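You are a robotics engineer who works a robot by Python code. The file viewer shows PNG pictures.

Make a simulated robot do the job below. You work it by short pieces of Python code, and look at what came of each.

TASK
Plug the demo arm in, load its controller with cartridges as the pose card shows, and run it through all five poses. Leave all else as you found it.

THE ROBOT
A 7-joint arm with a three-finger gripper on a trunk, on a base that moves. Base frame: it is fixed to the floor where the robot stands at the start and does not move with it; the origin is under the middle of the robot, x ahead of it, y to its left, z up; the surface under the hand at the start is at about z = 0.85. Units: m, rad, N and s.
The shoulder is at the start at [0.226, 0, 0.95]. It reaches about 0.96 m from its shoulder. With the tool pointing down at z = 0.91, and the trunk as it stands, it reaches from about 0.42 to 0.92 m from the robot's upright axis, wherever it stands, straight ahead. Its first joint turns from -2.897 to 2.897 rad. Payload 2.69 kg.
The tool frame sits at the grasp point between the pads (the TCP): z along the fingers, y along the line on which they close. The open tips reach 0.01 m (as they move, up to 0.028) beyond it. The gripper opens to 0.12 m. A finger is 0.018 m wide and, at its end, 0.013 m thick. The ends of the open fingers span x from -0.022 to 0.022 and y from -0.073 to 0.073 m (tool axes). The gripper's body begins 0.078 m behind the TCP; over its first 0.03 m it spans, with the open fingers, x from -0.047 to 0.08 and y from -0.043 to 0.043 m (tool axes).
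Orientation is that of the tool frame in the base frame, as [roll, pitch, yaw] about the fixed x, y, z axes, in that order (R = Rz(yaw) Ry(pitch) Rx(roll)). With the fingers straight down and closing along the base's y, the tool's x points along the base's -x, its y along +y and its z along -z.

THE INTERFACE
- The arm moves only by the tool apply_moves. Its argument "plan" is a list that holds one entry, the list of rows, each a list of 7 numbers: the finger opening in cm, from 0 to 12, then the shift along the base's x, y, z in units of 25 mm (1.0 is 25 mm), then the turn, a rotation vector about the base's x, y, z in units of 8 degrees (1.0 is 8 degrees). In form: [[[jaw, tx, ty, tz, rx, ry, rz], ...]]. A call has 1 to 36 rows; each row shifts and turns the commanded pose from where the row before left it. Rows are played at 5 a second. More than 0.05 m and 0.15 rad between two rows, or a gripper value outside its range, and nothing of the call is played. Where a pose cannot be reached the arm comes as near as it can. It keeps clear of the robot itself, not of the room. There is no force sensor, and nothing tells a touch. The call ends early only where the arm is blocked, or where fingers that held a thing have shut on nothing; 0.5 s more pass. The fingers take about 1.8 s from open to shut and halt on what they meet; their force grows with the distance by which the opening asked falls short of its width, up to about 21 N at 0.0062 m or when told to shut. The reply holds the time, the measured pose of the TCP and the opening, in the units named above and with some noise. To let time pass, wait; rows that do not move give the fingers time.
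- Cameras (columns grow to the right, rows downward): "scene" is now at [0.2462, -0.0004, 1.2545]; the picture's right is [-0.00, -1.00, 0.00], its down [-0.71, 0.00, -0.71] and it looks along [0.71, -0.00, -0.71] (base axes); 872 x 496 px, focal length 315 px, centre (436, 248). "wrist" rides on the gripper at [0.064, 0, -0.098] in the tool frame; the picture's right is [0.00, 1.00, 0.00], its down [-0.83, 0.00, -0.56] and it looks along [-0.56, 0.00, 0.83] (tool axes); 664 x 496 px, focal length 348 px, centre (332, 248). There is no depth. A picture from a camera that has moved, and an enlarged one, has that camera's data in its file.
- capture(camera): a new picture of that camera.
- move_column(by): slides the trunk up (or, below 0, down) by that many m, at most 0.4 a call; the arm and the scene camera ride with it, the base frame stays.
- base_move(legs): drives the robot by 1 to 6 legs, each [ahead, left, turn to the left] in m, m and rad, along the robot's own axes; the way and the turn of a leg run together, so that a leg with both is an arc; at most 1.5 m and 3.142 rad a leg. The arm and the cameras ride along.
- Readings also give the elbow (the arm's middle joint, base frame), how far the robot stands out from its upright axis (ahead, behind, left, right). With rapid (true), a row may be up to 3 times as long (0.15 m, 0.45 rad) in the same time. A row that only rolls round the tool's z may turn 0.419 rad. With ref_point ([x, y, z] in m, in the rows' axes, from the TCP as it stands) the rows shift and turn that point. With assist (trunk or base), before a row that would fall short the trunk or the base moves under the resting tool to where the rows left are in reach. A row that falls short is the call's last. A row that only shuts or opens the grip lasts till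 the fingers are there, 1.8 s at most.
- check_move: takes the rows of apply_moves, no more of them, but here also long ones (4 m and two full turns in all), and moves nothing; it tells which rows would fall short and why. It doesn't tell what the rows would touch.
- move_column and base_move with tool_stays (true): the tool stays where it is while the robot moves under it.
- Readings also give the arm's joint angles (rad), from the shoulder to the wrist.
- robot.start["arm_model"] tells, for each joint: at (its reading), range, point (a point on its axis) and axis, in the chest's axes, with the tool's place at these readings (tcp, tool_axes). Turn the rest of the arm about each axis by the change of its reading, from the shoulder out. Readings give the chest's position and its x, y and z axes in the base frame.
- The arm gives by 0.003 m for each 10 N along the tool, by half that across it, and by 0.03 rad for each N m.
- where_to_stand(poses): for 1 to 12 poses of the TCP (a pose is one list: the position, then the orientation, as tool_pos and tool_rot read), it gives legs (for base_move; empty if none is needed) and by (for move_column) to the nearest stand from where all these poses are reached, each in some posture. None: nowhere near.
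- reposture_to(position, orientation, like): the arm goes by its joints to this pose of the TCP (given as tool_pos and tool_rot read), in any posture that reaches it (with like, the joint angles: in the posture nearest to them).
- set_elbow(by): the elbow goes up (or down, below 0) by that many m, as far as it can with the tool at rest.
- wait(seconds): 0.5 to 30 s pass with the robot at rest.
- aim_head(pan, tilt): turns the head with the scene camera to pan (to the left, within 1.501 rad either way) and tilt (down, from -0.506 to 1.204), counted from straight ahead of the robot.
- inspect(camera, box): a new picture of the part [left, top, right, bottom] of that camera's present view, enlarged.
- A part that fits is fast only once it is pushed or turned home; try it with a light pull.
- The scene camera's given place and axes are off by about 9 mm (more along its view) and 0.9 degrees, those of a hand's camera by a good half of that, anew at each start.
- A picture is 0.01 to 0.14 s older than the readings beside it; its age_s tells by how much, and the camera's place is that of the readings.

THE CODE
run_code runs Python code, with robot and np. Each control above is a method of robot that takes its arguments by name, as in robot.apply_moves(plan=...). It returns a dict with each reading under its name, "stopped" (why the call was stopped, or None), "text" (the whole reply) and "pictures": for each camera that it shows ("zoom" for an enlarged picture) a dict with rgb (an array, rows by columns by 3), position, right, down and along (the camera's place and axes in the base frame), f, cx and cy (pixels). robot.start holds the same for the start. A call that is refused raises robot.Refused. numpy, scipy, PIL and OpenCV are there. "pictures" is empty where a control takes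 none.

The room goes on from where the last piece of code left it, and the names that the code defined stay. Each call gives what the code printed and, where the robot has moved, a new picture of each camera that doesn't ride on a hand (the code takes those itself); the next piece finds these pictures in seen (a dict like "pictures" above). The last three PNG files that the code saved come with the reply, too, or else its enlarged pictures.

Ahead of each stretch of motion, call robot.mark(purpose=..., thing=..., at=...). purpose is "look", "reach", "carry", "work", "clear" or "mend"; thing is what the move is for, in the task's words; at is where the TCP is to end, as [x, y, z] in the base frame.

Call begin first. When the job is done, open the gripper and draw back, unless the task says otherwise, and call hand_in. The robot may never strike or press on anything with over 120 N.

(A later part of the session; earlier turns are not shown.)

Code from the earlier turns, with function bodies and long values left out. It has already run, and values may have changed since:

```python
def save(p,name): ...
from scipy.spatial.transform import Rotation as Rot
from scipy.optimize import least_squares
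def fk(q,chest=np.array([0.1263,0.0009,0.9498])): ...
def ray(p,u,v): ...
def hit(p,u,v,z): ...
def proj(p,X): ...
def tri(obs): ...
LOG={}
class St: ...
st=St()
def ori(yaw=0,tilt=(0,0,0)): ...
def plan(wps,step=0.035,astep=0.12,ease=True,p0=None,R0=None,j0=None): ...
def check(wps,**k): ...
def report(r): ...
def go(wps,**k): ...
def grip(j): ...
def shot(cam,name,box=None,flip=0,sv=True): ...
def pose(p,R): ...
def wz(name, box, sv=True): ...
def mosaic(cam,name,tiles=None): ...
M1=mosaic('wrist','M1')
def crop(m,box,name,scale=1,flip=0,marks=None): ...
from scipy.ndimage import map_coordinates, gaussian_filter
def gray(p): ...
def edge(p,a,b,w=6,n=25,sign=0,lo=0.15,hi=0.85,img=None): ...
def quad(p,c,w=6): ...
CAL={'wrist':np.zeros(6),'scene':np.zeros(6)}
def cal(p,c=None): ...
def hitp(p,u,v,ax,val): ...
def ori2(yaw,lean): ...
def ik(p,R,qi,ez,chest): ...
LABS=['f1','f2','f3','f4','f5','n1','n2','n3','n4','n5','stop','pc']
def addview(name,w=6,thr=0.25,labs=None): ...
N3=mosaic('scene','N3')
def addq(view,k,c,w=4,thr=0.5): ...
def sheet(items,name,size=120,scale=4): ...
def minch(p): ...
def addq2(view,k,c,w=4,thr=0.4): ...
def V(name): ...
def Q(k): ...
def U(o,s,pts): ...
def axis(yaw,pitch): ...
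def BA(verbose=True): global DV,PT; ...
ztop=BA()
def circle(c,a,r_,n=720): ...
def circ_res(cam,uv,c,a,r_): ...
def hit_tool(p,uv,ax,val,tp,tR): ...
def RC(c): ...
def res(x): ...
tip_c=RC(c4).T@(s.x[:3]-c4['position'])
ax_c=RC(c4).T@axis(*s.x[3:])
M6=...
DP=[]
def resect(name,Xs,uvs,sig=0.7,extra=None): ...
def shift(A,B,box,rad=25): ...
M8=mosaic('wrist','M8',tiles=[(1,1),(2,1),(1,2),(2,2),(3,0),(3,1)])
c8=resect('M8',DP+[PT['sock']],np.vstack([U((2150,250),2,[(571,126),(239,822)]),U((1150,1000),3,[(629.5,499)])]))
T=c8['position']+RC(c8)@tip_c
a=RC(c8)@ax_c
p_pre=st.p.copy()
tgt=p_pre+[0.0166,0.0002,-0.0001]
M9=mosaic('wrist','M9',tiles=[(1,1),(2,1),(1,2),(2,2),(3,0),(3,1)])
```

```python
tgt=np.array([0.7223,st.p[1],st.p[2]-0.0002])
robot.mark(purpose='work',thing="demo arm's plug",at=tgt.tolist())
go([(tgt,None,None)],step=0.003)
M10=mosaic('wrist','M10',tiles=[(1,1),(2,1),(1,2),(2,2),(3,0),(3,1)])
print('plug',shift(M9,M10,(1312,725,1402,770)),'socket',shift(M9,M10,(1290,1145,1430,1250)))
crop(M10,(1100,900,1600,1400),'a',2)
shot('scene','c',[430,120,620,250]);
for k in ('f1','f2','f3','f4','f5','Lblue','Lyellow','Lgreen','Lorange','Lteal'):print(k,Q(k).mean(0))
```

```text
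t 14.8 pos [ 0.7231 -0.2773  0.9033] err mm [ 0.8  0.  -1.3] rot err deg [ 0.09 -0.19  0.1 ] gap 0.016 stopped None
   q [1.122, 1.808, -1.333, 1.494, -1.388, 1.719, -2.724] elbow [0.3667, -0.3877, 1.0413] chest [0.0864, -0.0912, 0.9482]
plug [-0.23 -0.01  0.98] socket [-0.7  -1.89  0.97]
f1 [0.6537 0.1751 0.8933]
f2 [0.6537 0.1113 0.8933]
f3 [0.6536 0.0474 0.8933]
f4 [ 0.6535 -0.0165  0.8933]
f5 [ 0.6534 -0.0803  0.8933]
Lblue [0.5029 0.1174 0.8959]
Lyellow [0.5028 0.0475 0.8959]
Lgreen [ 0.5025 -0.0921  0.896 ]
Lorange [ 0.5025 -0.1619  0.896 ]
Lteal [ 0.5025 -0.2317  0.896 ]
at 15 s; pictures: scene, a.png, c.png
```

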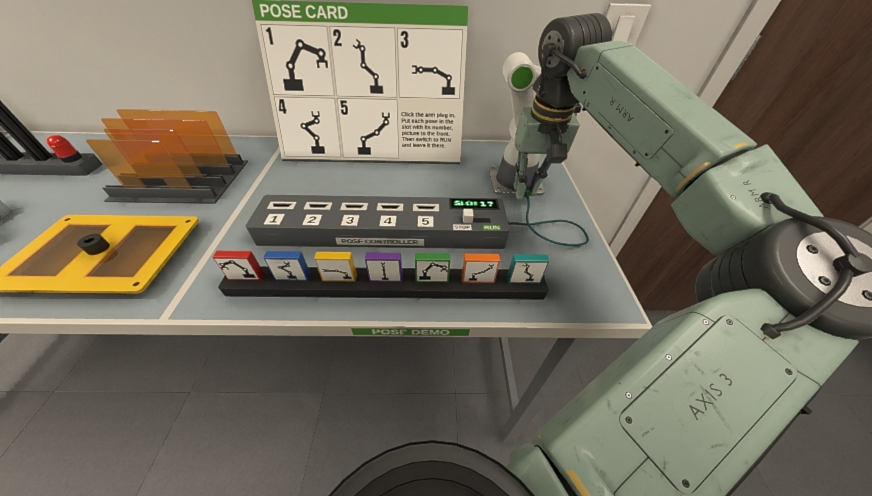

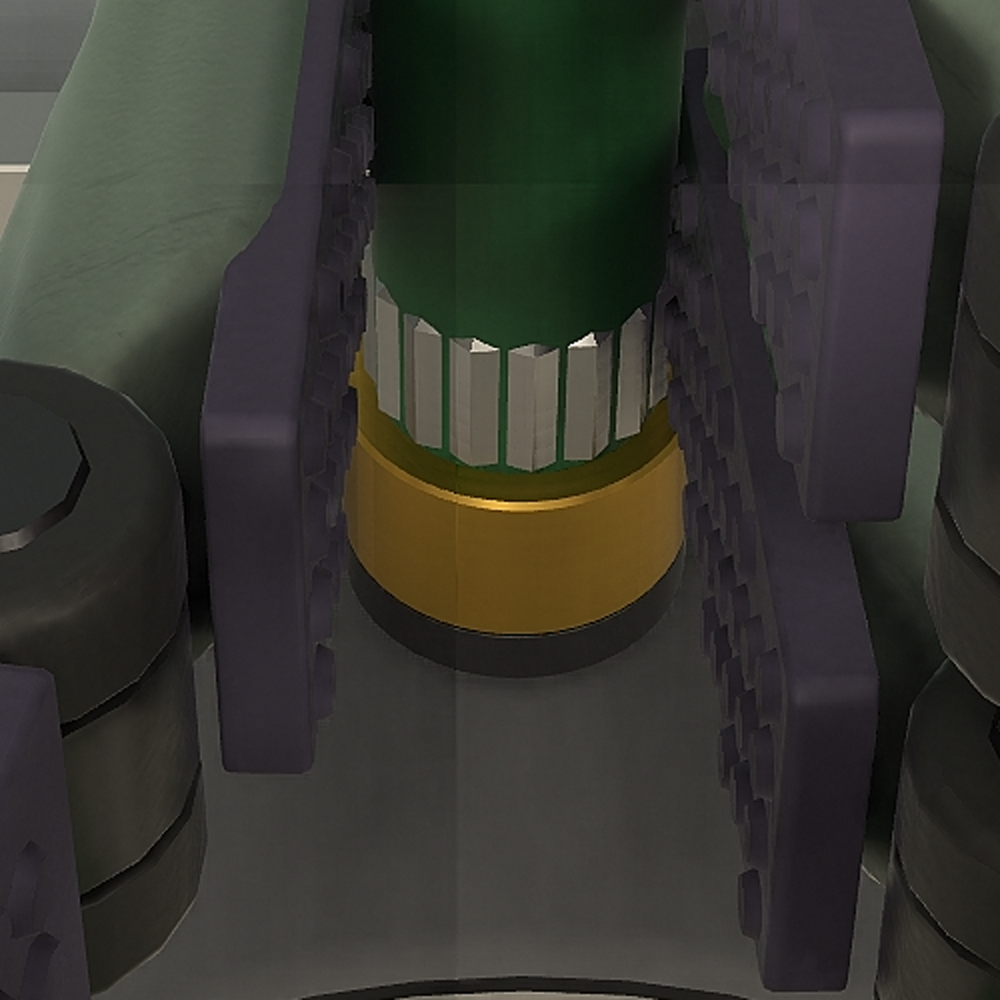

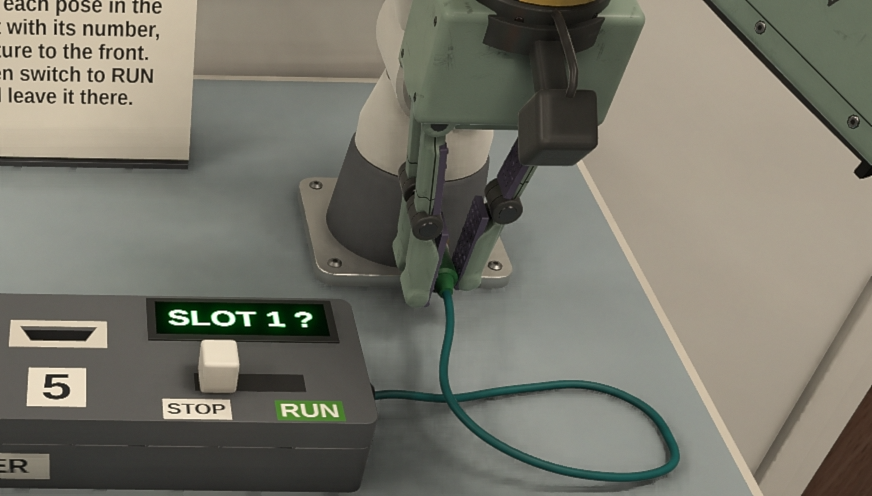

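```python
go([(st.p+[-0.0012,0,0],None,None)],step=0.003)
M11=mosaic('wrist','M11',tiles=[(1,1),(2,1),(1,2),(2,2)])
print('plug',shift(M10,M11,(1312,725,1402,770)),'socket',shift(M10,M11,(1290,1145,1430,1250)))
# cartridge size from stored views
m1,m2,n3=V('M1'),V('M2'),V('N3')
for nm,a,b in (('front top edge',(1495,250),(2152,586)),('back top edge',(1490,371),(2128,670))):
    print(nm,tri([(m1,*a),(m2,*b)]))
for uv in ((611,1040),(757,1040),(690,1129)):print(hitp(n3,uv[0]+850,uv[1],0,0.5027))
print('rack front',hit(m2,1400,382,0.871),hit(m1,1400,86,0.871),hit(m2,1400,648,0.871),hit(m1,1400,412,0.871))
for uv in ((772,304),(884,304),(897,338),(749,338)):print('slot3',(hit(m1,*U((400,700),0.8,uv),ztop)-Q('f3').mean(0))*1000)
crop(M1,(1290,1040,1570,1160),'a',5)
shot('scene','c',[430,120,620,250]);
```

```text
t 15.1 pos [ 0.723  -0.2773  0.9032] err mm [ 1.9  0.  -1.4] rot err deg [ 0.09 -0.3   0.1 ] gap 0.016 stopped None
   q [1.126, 1.808, -1.333, 1.497, -1.388, 1.717, -2.724] elbow [0.3649, -0.392, 1.0431] chest [0.0865, -0.0911, 0.9481]
plug [-0.13 -0.03  0.99] socket [-0.2   0.1   0.99]
front top edge (array([0.5036, 0.0469, 0.9207]), [0.0005, 0.0005])
back top edge (array([0.5163, 0.0476, 0.9202]), [0.0002, 0.0002])
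[0.5027 0.0016 0.9193]
[ 0.5027 -0.049   0.9202]
[ 0.5027 -0.0211  0.8697]
rack front [ 0.4876 -0.0522  0.871 ] [0.488  0.0379 0.871 ] [ 0.5308 -0.0511  0.871 ] [0.5314 0.0391 0.871 ]
slot3 [ -5.4118 -12.8601   0.0203]
slot3 [-5.283  14.1545  0.0203]
slot3 [ 5.3337 18.1067  0.0203]
slot3 [  5.1518 -18.3826   0.0203]
at 15 s; pictures: scene, a.png, c.png
```

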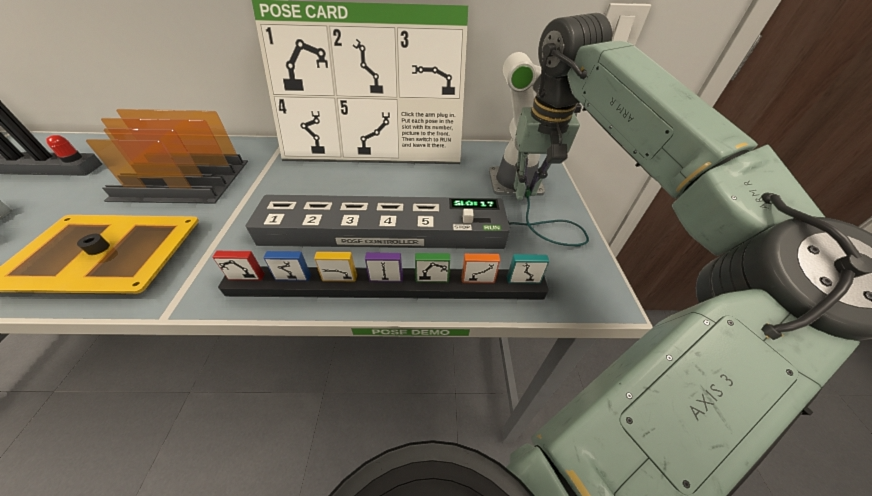

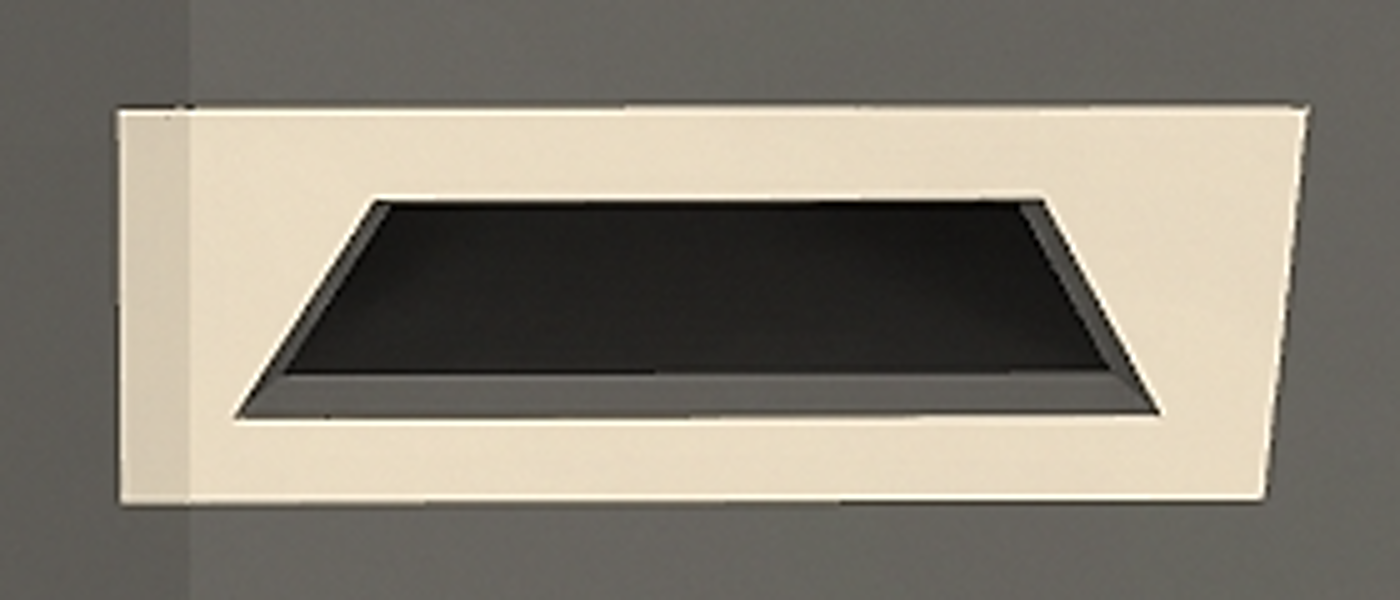

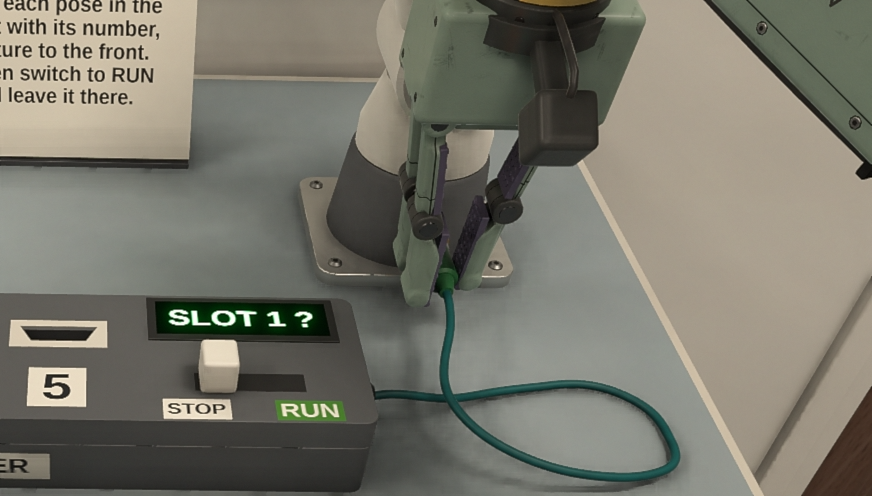

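```python
RK=ori2(-90.07,0)
def cart_c(col):
    q=Q('L'+col).mean(0);return np.array([q[0]+0.0071,q[1],0.896])
ZG=0.919
cg=cart_c('green')
w=[((0.706,-0.277,0.945),ori2(0,6),3.2),((0.62,-0.21,0.985),ori2(-42,3),3.2),((cg[0]+0.012,cg[1]-0.012,0.978),ori2(-86,0),3.2),((cg[0],cg[1],0.957),RK,3.2)]
s1=Q('f1').mean(0)
t=check(w+[((cg[0],cg[1],ZG),None,None),((cg[0],cg[1],0.985),None,None),((s1[0],s1[1],0.98),None,None),((s1[0],s1[1],0.94),None,None)],j0=3.0)
if 'every' in t:
    robot.mark(purpose='clear',thing="demo arm's plug",at=[0.706,-0.277,0.945])
    grip(3.0)
    robot.mark(purpose='reach',thing="cartridge for pose 1 (green)",at=[cg[0],cg[1],ZG])
    go(w,step=0.03)
    M12=mosaic('wrist','M12');crop(M12,(0,0,2656,1984),'a',0.5)
    addview('M12',14)
    shot('scene','c',[380,120,620,300]);
```

```text
31 every row is in reach
t 15.9 pos [ 0.722  -0.2774  0.904 ] err mm [ 0.9 -0.1 -0.6] rot err deg [0.09 0.16 0.16] gap 0.03 stopped None
   q [1.126, 1.81, -1.332, 1.496, -1.384, 1.724, -2.726] elbow [0.3649, -0.392, 1.0431] chest [0.086, -0.0911, 0.9482]
t 19.7 pos [ 0.5083 -0.0916  0.9575] err mm [-1.3  0.5  0.5] rot err deg [ 0.11 -0.15  0.2 ] gap 0.0328 stopped None
   q [1.26, 2.0, -1.04, 2.155, -0.916, 1.723, -0.508] elbow [0.3104, -0.3865, 1.1159] chest [0.0857, -0.0917, 0.9501]
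M12 []
at 20 s; pictures: scene, a.png, c.png
```

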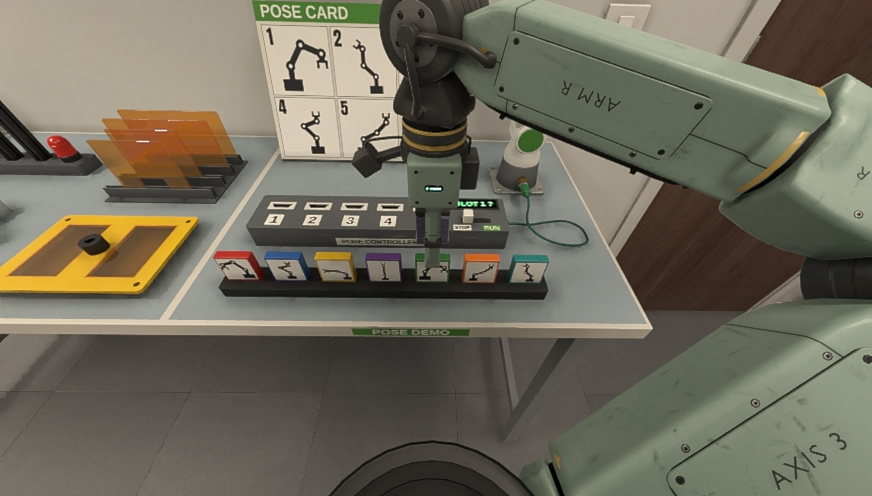

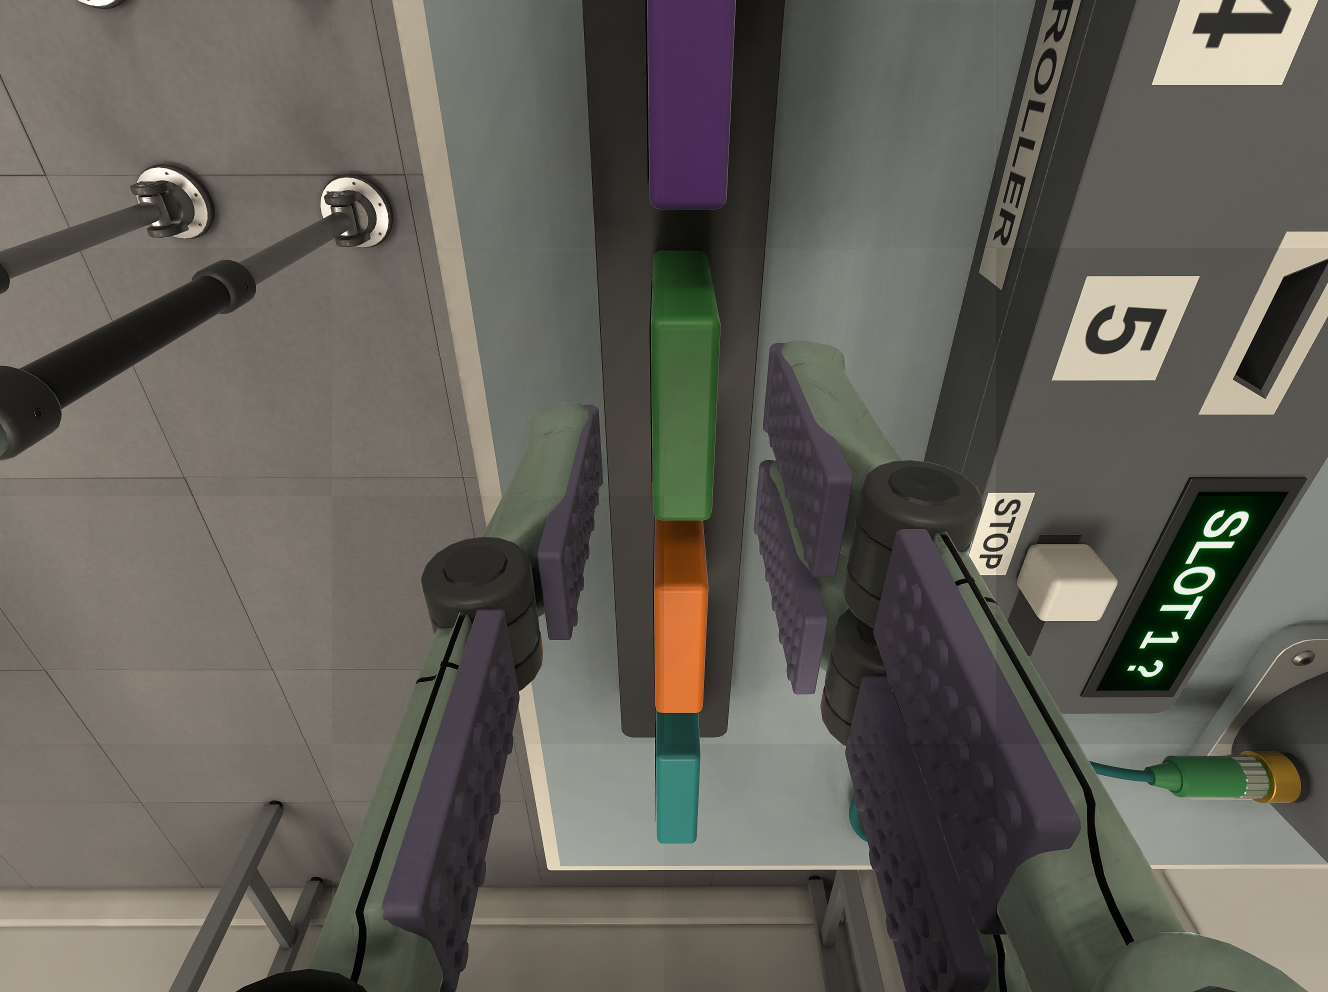

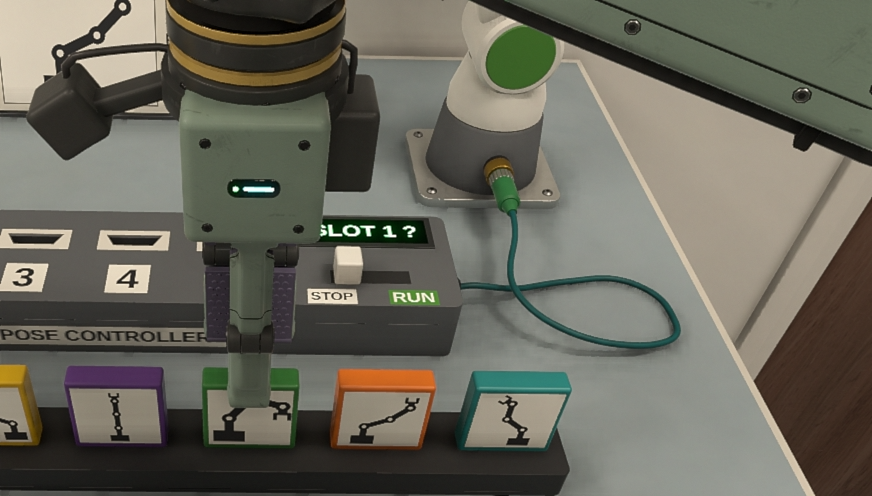

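```python
def corners(name,labs=None,w=14,init=None,thr=0.3,show=False):
    """find single label corners by two short edges each"""
    p=LOG[name];gray(p);c=V(name) if init is None else init;H,W=p['rgb'].shape[:2];out={}
    for k in (labs or LABS[:-1]):
        X=Q(k)
        if ((X-c['position'])@c['along']).min()<0.03:continue
        uv=proj(c,X);cen=uv.mean(0)
        for i in range(4):
            if not(8<uv[i,0]<W-8 and 8<uv[i,1]<H-8):continue
            try:
                P_=uv[i].copy();ok=True
                for ww in (w,3):
                    L=[]
                    for j in ((i+1)%4,(i-1)%4):
                        d=uv[j]-uv[i];nn=np.array([-d[1],d[0]]);sg=np.sign(nn@(cen-uv[i]))
                        l,e,pts=edge(p,P_,P_+d,ww,n=14,sign=sg,lo=0.2 if ww>3 else 0.08,hi=0.6 if ww>3 else 0.5);L.append(l)
                        if ww<=3 and (e>thr or abs(l[:2]@d)/np.linalg.norm(d)>0.03):ok=False
                    h=np.cross(*L);P_=h[:2]/h[2]
                if ok and np.linalg.norm(P_-uv[i])<2*w:out[k+'_%d'%i]=P_
            except Exception as ex:pass
    if show:print({k:(v-proj(c,PT[k])).round(1).tolist() for k,v in out.items()})
    return out
def locate(name,w=14,show=False):
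    p=LOG[name];o=corners(name,w=w,show=show)
    for it in range(2):
        Xs=np.array([PT[k] for k in o]);uvs=np.array(list(o.values()))
        def res(x):return np.r_[((proj(cal(p,CAL[p['cam']]+x),Xs)-uvs)/0.6).ravel(),x[:3]/0.001,x[3:]/(0.002 if p['cam']=='wrist' else 0.001)]
        s=least_squares(res,np.zeros(6),x_scale=0.001,loss='soft_l1',f_scale=2);c=cal(p,CAL[p['cam']]+s.x)
        if it==0:o=corners(name,w=4,init=c)
    DV[name]=s.x;print(name,len(o),'corners; corr',(s.x*1000).round(2),'rms px',(0.6*np.sqrt(np.mean(s.fun[:-6]**2))).round(2))
    if p['cam']=='wrist':print('   cam in cmd tool',(st.R.inv().apply(c['position']-st.p)*1000).round(2),np.degrees((st.R.inv()*Rot.from_matrix(RC(c))).as_euler('xyz')).round(2))
    return c
c=locate('M12',20,True)
for uv in ((652,330),(719,330),(654,510),(712,510),(683,520),(688,208),(680,712),(677,843)):print(hit(c,*(np.array(uv)*2),0.9205))
print(cg)
```

```text
{'f5_2': [-20.7, 17.8], 'n5_1': [-21.7, 19.7], 'n5_2': [-18.7, 20.1], 'stop_0': [-16.4, 16.0], 'stop_3': [-15.4, 16.4]}
M12 12 corners; corr [ 1.18 -2.4  -1.61 -0.04  0.91  1.84] rms px 0.39
   cam in cmd tool [ 72.59  -4.63 -96.76] [-34.04   0.18  89.97]
[ 0.5031 -0.0697  0.9205]
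[ 0.5164 -0.0697  0.9205]
[ 0.5031 -0.1135  0.9205]
[ 0.5167 -0.1136  0.9205]
[ 0.5099 -0.1164  0.9205]
[ 0.5098 -0.0468  0.9205]
[ 0.51   -0.1858  0.9205]
[ 0.5099 -0.2554  0.9205]
[ 0.5096 -0.0921  0.896 ]
at 20 s; pictures: none, as the robot has not moved
```

```python
go([((cg[0]+0.0002,cg[1],ZG),RK,2.4)],step=0.014)
grip(0)
pk=st.p.copy()
G1=mosaic('wrist','G1');crop(G1,(0,0,2656,1984),'a',0.5)
cG1=locate('G1',25)
NG1=mosaic('scene','NG1',tiles=[(1,1),(1,2),(2,1),(2,2)]);locate('NG1',4);crop(NG1,(1560,900,1900,1200),'b',3)
print(shift(N3,NG1,(1660,1100,1800,1135)),shift(N3,NG1,(1470,1100,1610,1135)))
```

```text
t 21.0 pos [ 0.509  -0.0929  0.918 ] err mm [-0.8 -0.8 -1. ] rot err deg [0.11 0.15 0.08] gap 0.0241 stopped None
   q [1.264, 1.958, -1.115, 2.224, -0.984, 1.665, -0.494] elbow [0.314, -0.3919, 1.0986] chest [0.0858, -0.0916, 0.9501]
t 21.8 pos [ 0.509  -0.0934  0.9181] err mm [-0.8 -1.3 -0.9] rot err deg [0.11 0.15 0.08] gap 0.0141 stopped None
   q [1.264, 1.957, -1.114, 2.224, -0.986, 1.665, -0.494] elbow [0.314, -0.3919, 1.0986] chest [0.0857, -0.0916, 0.9501]
code10:19: RuntimeWarning: Mean of empty slice.
  c=pts[keep].mean(0);V=np.linalg.svd(pts[keep]-c)[2];res=(pts-c)@V[1]
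numpy/_core/_methods.py:144: RuntimeWarning: invalid value encountered in scalar divide
  ret = ret.dtype.type(ret / rcount)
G1 7 corners; corr [ 1.73 -1.43 -1.19  1.95  2.95  0.75] rms px 0.24
   cam in cmd tool [ 70.46  -4.06 -96.15] [-33.94   0.07  89.96]
NG1 34 corners; corr [-0.06 -0.06  0.13 -0.05 -0.11 -0.01] rms px 0.17
[-1.58  1.4   0.8 ] [0.02 0.92 0.99]
at 22 s; pictures: scene, a.png, b.png
```

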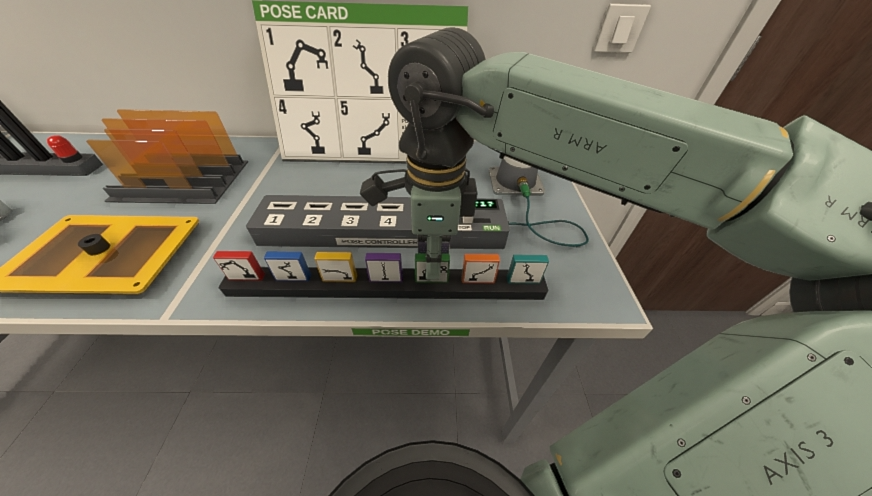

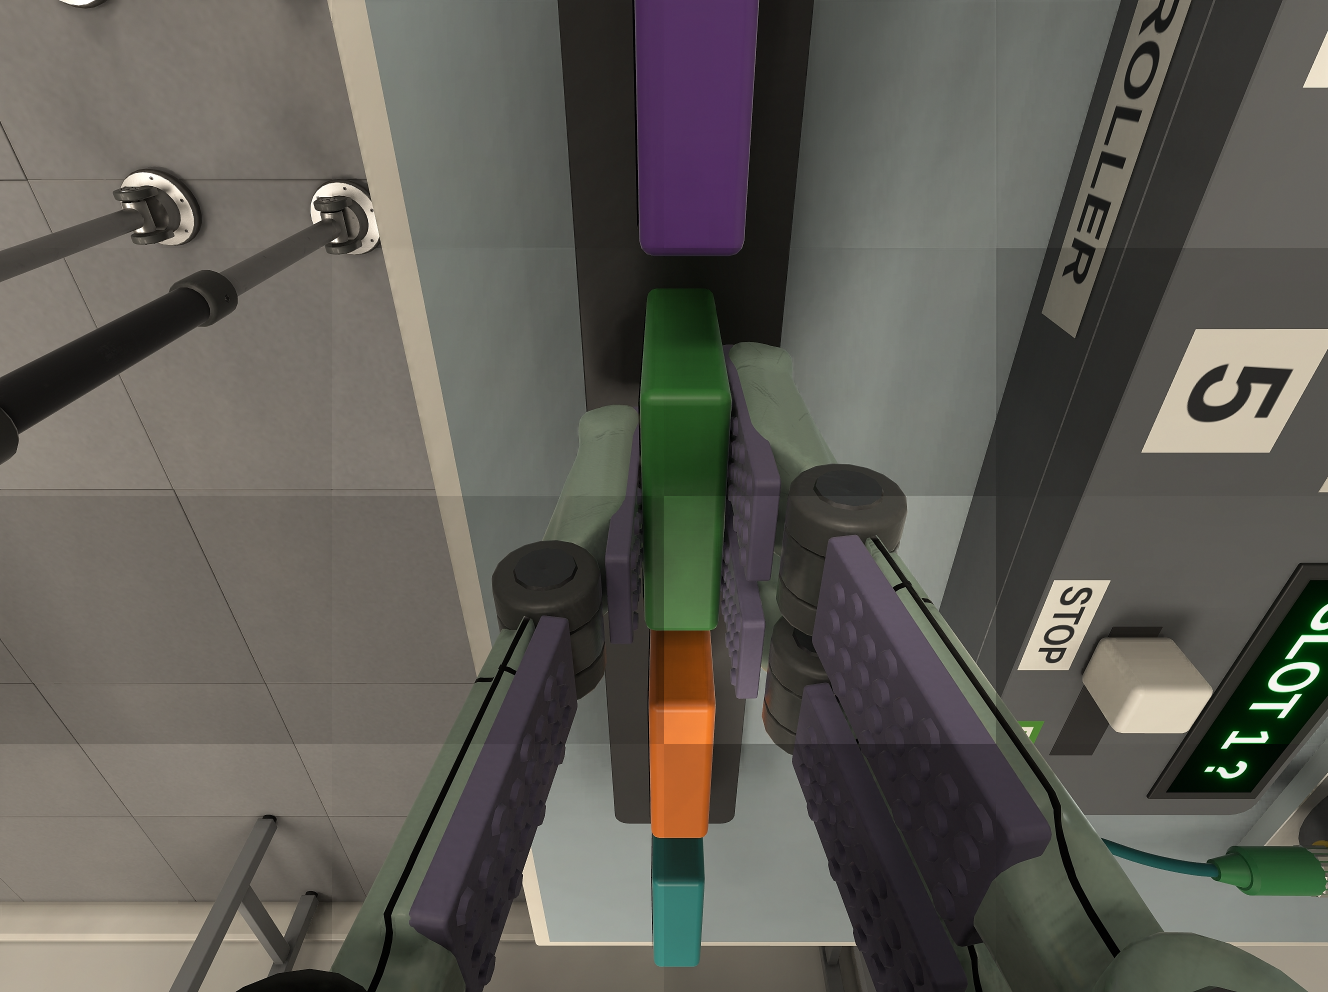

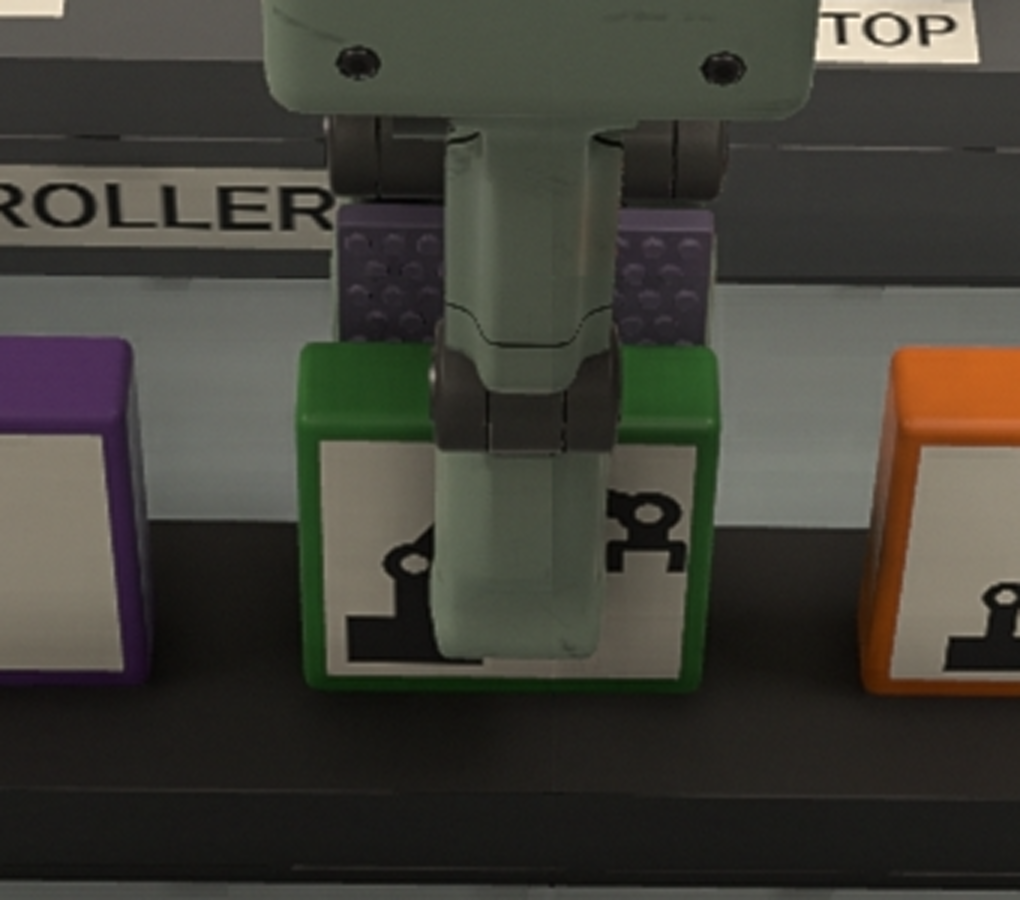

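```python
def carry_path(pk,tgt,zc=0.984):
    d=np.array(tgt)-pk
    return [(pk+[0,0,0.028],None,None),((pk[0]+0.032,pk[1]+0.06*d[1],zc-0.004),None,None),((tgt[0]-0.045,pk[1]+0.85*d[1],zc),None,None),((tgt[0]-0.006,tgt[1],tgt[2]+0.012),None,None),(tgt,None,None)]
s1=Q('f1').mean(0)
tgt=np.array([s1[0]-0.0004,s1[1]-0.0013,0.9645])
w=carry_path(pk,tgt)
if 'every' in check(w+[(tgt-[0,0,0.03],None,None)],step=0.028):
    robot.mark(purpose='carry',thing="cartridge for pose 1 (green)",at=[tgt[0],tgt[1],0.940])
    go(w,step=0.028)
    H1=mosaic('wrist','H1');crop(H1,(0,0,2656,1984),'a',0.5)
    cH1=locate('H1',25)
    NH1=mosaic('scene','NH1',tiles=[(1,1),(1,0),(2,1)]);cN=locate('NH1',4);crop(NH1,(950,620,1300,920),'b',3)
    print(shift(G1,H1,(1290,560,1440,620)),shift(G1,H1,(1290,770,1455,830)))
```

```text
17 every row is in reach
t 25.3 pos [0.6518 0.173  0.9636] err mm [-1.5 -0.8 -0.9] rot err deg [0.11 0.26 0.08] gap 0.0141 stopped None
   q [0.276, 2.018, -1.405, 1.424, -1.14, 1.782, -0.339] elbow [0.5033, -0.1464, 1.1117] chest [0.0867, -0.0908, 0.9483]
H1 28 corners; corr [-0.13 -0.08 -2.45  2.73 -0.68  3.58] rms px 0.44
   cam in cmd tool [ 70.67  -5.23 -98.04] [-34.01  -0.03  90.06]
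NH1 36 corners; corr [-0.06 -0.11  0.02 -0.07 -0.06 -0.04] rms px 0.18
[-0.09  0.1   0.44] [-0.31  0.92  0.88]
at 25 s; pictures: scene, a.png, b.png
```

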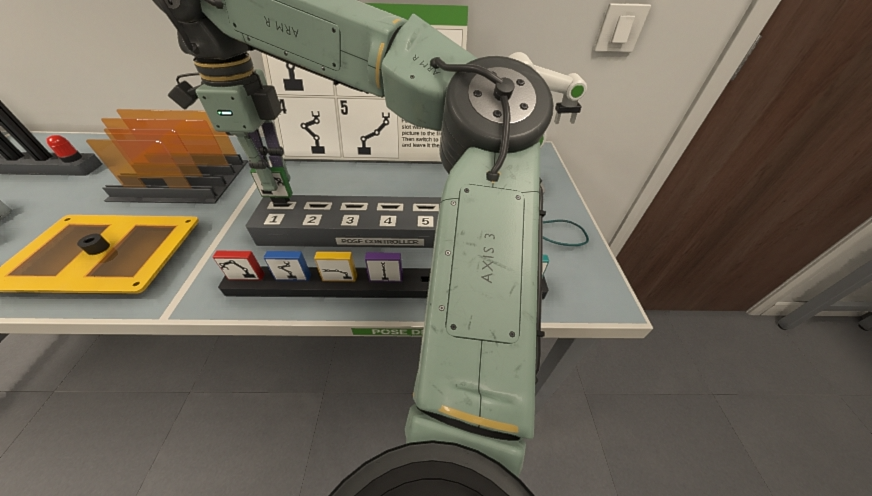

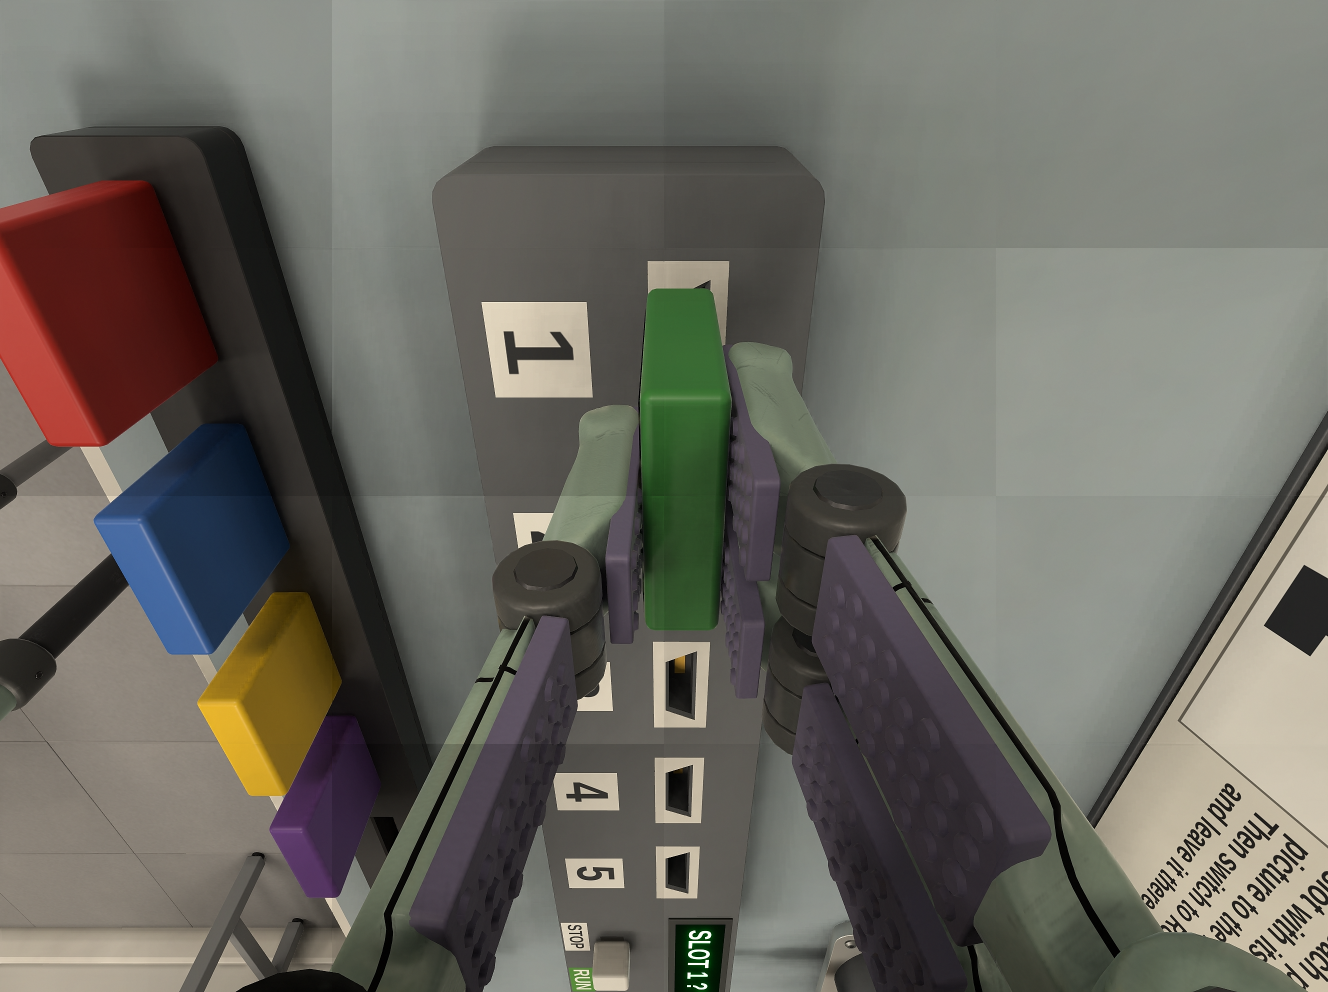

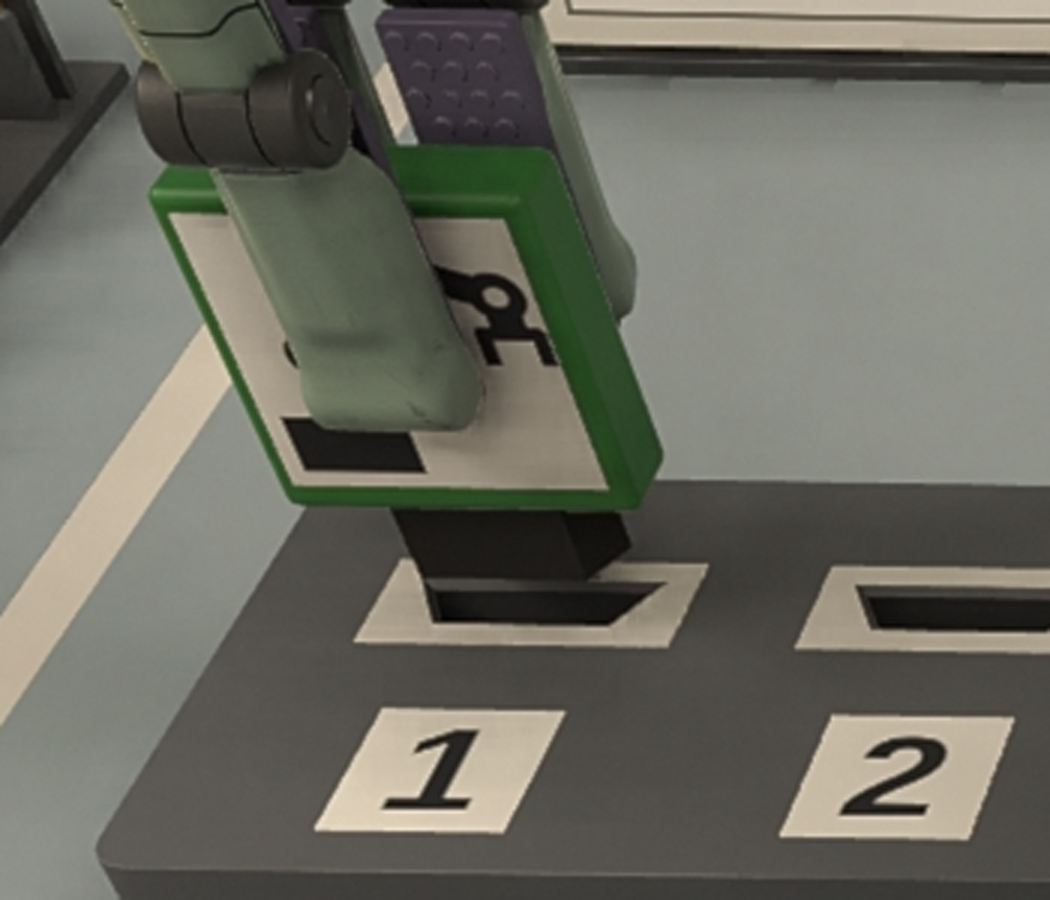

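```python
import warnings;warnings.filterwarnings('ignore')
HX,HY,HZ,RD=0.00698,0.02493,0.02493,0.0015
LBL=np.array([[-0.0071,0.022,0.0221],[-0.0071,-0.022,0.0221],[-0.0071,-0.022,-0.0221],[-0.0071,0.022,-0.0221]])
ix,iy,iz=HX-RD,HY-RD,HZ-RD
WE=[((ix,iy,iz),(ix,-iy,iz)),((-ix,iy,iz),(-ix,-iy,iz)),((ix,iy,iz),(ix,iy,-iz)),((-ix,iy,iz),(-ix,iy,-iz)),((-ix,iy,-iz),(ix,iy,-iz)),((-ix,-iy,iz),(ix,-iy,iz))]
def sil(cw,C,R,e):
    a,b=C+R.apply(e[0]),C+R.apply(e[1]);n=np.cross(b-a,a-cw['position']);n/=np.linalg.norm(n)
    if n@((a+b)/2-C)<0:n=-n
    return proj(cw,np.array([a+n*RD,b+n*RD]))
def ldist(ab,pts):
    d=ab[1]-ab[0];d=d/np.linalg.norm(d);e=pts-ab[0];return e[:,0]*d[1]-e[:,1]*d[0]
def fitcart(wn,sn,C0,R0=None,name='d'):
    cw=V(wn);W=LOG[wn];R0=Rot.identity() if R0 is None else R0
    im=gaussian_filter(W['rgb'].astype(np.float32),(1,1,0))+2;ch=im/im.sum(2,keepdims=True)
    u,v=proj(cw,C0+[0,0,HZ]).astype(int);ref=ch[v-20:v+20,u-20:u+20].mean((0,1))-1/3;ref/=np.linalg.norm(ref)
    g=(im-im.mean(2,keepdims=True))@ref
    if sn: cs=V(sn);S=minch(LOG[sn])
    x=np.r_[C0,R0.as_rotvec()]
    for ww,ws in ((22,6),(6,3),(4,2.5)):
        C,R=x[:3],Rot.from_rotvec(x[3:]);wo=[];so=[];cen=proj(cw,C)
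        for e in WE:
            ab=sil(cw,C,R,e);d=ab[1]-ab[0];nn=np.array([-d[1],d[0]])
            wo.append(edge(W,*ab,ww,n=12,sign=np.sign(nn@(cen-ab[0])),img=g,lo=0.1,hi=0.9)[2])
        if sn:
            uv=proj(cs,C+R.apply(LBL))
            for i in range(4):
                a,b=uv[i],uv[(i+1)%4];d=b-a;nn=np.array([-d[1],d[0]]);sg=np.sign(nn@(uv.mean(0)-a))
                so.append(np.vstack([edge(S,a,b,ws,n=6,sign=sg,lo=lo,hi=hi)[2] for lo,hi in (((0.04,0.12),(0.88,0.96)) if i==0 else ((0.1,0.45),(0.55,0.92)))]))
        def res(x):
            C,R=x[:3],Rot.from_rotvec(x[3:]);out=[ldist(sil(cw,C,R,e),p_)/1.0 for e,p_ in zip(WE,wo)]
            if sn:
                uv=proj(cs,C+R.apply(LBL));out+=[ldist(uv[[i,(i+1)%4]],so[i])/0.5 for i in range(4)]
            return out
        s=least_squares(lambda x:np.concatenate(res(x)+[x[3:]/0.02,(x[:3]-C0)/0.005]),x,x_scale=0.001,loss='soft_l1');x=s.x
    print('  edge res',[round(float(r_.mean()),1) for r_ in res(x)])
    return x[:3],Rot.from_rotvec(x[3:])
def inhand(cG,col): return RC(cG).T@(cart_c(col)-cG['position'])
C0=cH1['position']+RC(cH1)@inhand(cG1,'green');print('from grasp',(C0-s1)*1000)
C,R=fitcart('H1','NH1',C0);print('both',(C-s1)*1000,np.degrees(R.as_rotvec()),'conn',(C+R.apply([0,0,-0.04])-s1)*1000)
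C_,R_=fitcart('H1',None,C0);print('wrist only',(C_-s1)*1000,np.degrees(R_.as_rotvec()),'conn',(C_+R_.apply([0,0,-0.04])-s1)*1000)
for uv,dx in (((421,576),-0.004),((584,579),-0.004),((631,548),0.004)):print((hitp(cN,*U((950,620),3,uv),0,C[0]+dx)-C)*1000)
for uv in ((433,622),(611,625),(669,583),(424,579)):print('slot',(hit(cN,*U((950,620),3,uv),ztop)-s1)*1000)
for uv in ((375,199),(1043,199),(1163,415),(233,419)):print('slot3',(hit(V('M1'),*U((1290,1040),5,uv),ztop)-Q('f3').mean(0))*1000)
```

```text
from grasp [-2.098  -1.2244 50.1648]
  edge res [-1.6, 1.3, 0.8, -0.9, 1.2, -0.8, -0.1, 0.3, 0.4, -0.0]
both [-2.3396 -0.7289 49.8429] [ 0.6612 -0.1754  0.1293] conn [-2.2177 -0.2671  9.8458]
  edge res [-1.1, 0.7, 0.4, -0.4, 0.2, -0.2]
wrist only [-2.4339 -0.975  49.7067] [ 1.8124 -0.0714 -0.1657] conn [-2.3822  0.29    9.7268]
[ -4.      11.5431 -40.2563]
[ -4.     -11.792  -40.3612]
[  4.     -15.8741 -40.8015]
slot [-4.9441 12.8859  0.0224]
slot [ -5.0352 -13.0298   0.0224]
slot [  5.0478 -18.3565   0.0224]
slot [ 5.1333 17.7562  0.0224]
slot3 [ -5.4605 -12.8608   0.0203]
slot3 [-5.3377 12.9156  0.0203]
slot3 [ 5.4626 18.3831  0.0203]
slot3 [  5.4835 -18.3129   0.0203]
at 25 s; pictures: none, as the robot has not moved
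```

```python
def measure(tag,slot,Cc,stiles=[(1,1),(2,1)]):
    W=mosaic('wrist','H'+tag,tiles=[(i,j) for i in (1,2) for j in range(4)]);cw=locate('H'+tag,25)
    S=mosaic('scene','NH'+tag,tiles=stiles);cs=locate('NH'+tag,4)
    s=Q('f%d'%slot).mean(0);C0=cw['position']+RC(cw)@Cc;print('  predicted',((C0-s)*1000).round(2))
    C,R=fitcart('H'+tag,'NH'+tag,C0);conn=C+R.apply([0,0,-0.0404])-s
    print('  centre',((C-s)*1000).round(2),'tilt',np.degrees(R.as_rotvec()).round(2),'connector',(conn*1000).round(2))
    u,v=proj(cs,s);crop(S,(u-190,v-200,u+190,v+90),'b',3,marks=proj(cs,C+R.apply(LBL)))
    return conn,RC(cw).T@(C-cw['position'])
Cc=RC(cH1).T@(C-cH1['position'])
go([(st.p+[0.0016,0.0003,-0.006],None,None)],step=0.0032)
conn,Cc=measure('1b',1,Cc)
```

```text
t 26.0 pos [0.6539 0.1727 0.9582] err mm [-1.  -1.4 -0.3] rot err deg [0.06 0.15 0.2 ] gap 0.0141 stopped None
   q [0.276, 2.009, -1.412, 1.428, -1.147, 1.773, -0.342] elbow [0.5061, -0.1446, 1.1091] chest [0.0866, -0.0908, 0.9484]
H1b 29 corners; corr [ 1.07 -0.34 -1.48  1.9   1.15  3.01] rms px 0.54
   cam in cmd tool [ 70.56  -4.83 -97.07] [-34.04   0.09  90.01]
NH1b 38 corners; corr [-0.06  0.    0.01 -0.11 -0.12  0.02] rms px 0.17
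  predicted [-0.03 -0.61 42.93]
  edge res [-1.5, 1.0, 1.1, -0.9, 0.9, -0.3, 0.6, 0.5, 0.0, -0.3]
  centre [-0.   -0.55 43.07] tilt [ 0.69 -0.46  0.17] connector [ 0.32 -0.06  2.67]
at 26 s; pictures: scene, b.png
```

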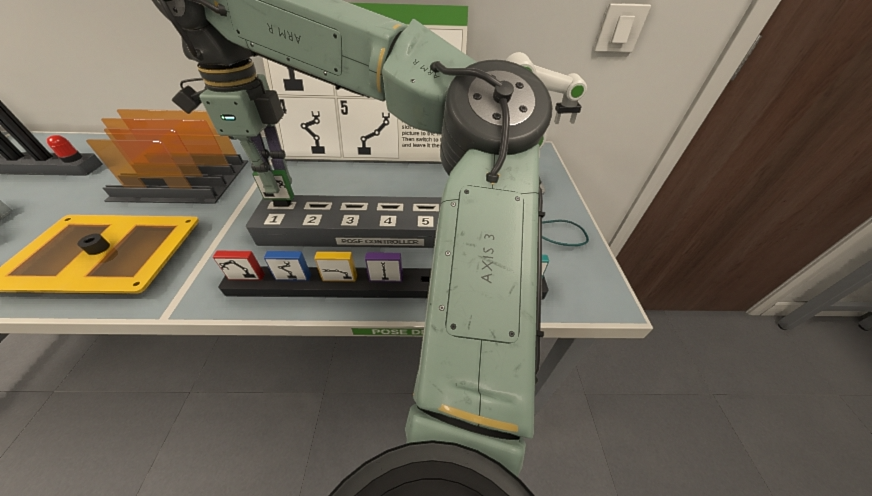

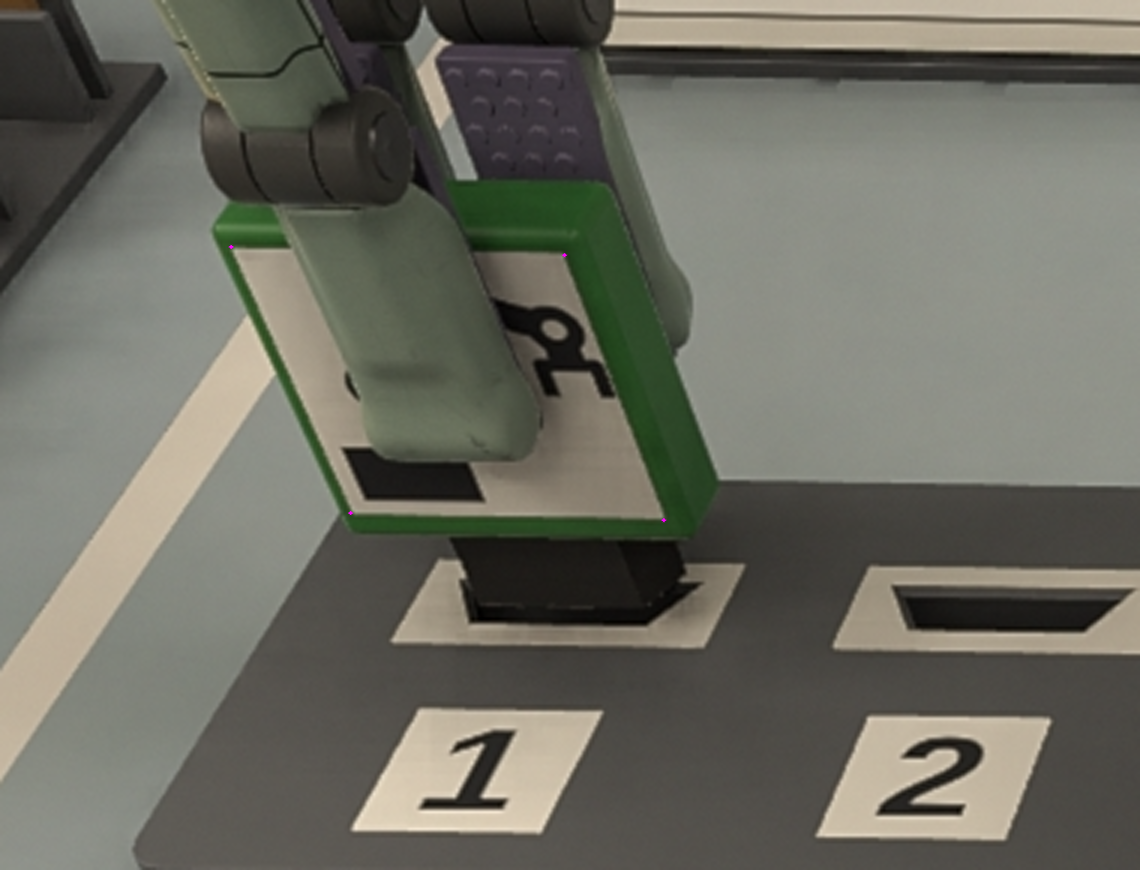

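```python
home=st.p+[-0.0001,0.0002,-0.0181]
robot.mark(purpose='work',thing="cartridge for pose 1 (green)",at=home.tolist())
go([(home-[0,0,0.0048],None,None)],step=0.0058)
conn,Cc2=measure('1c',1,Cc);print((Cc2-Cc)*1000)
```

```text
t 27.4 pos [0.6535 0.173  0.9433] err mm [-1.3 -1.3  7.7] rot err deg [0.11 0.15 0.08] gap 0.0141 stopped None
   q [0.283, 1.986, -1.426, 1.457, -1.164, 1.745, -0.332] elbow [0.5062, -0.1497, 1.0985] chest [0.0867, -0.0913, 0.9494]
H1c 28 corners; corr [ 1.65 -1.29 -1.2   2.25  0.09  2.01] rms px 0.46
   cam in cmd tool [  70.41   -4.35 -103.73] [-33.95   0.07  90.04]
NH1c 36 corners; corr [-0.08 -0.08  0.13 -0.1  -0.12 -0.2 ] rms px 0.19
  predicted [ 0.31 -0.31 26.71]
  edge res [-1.9, 1.3, 0.9, -1.0, 0.9, -0.6, -0.1, 0.3, 0.2, 0.1]
  centre [ 0.29 -0.32 26.66] tilt [ 0.73 -0.23  0.16] connector [  0.46   0.2  -13.74]
[-0.0184 -0.0257  0.043 ]
at 27 s; pictures: scene, b.png
```

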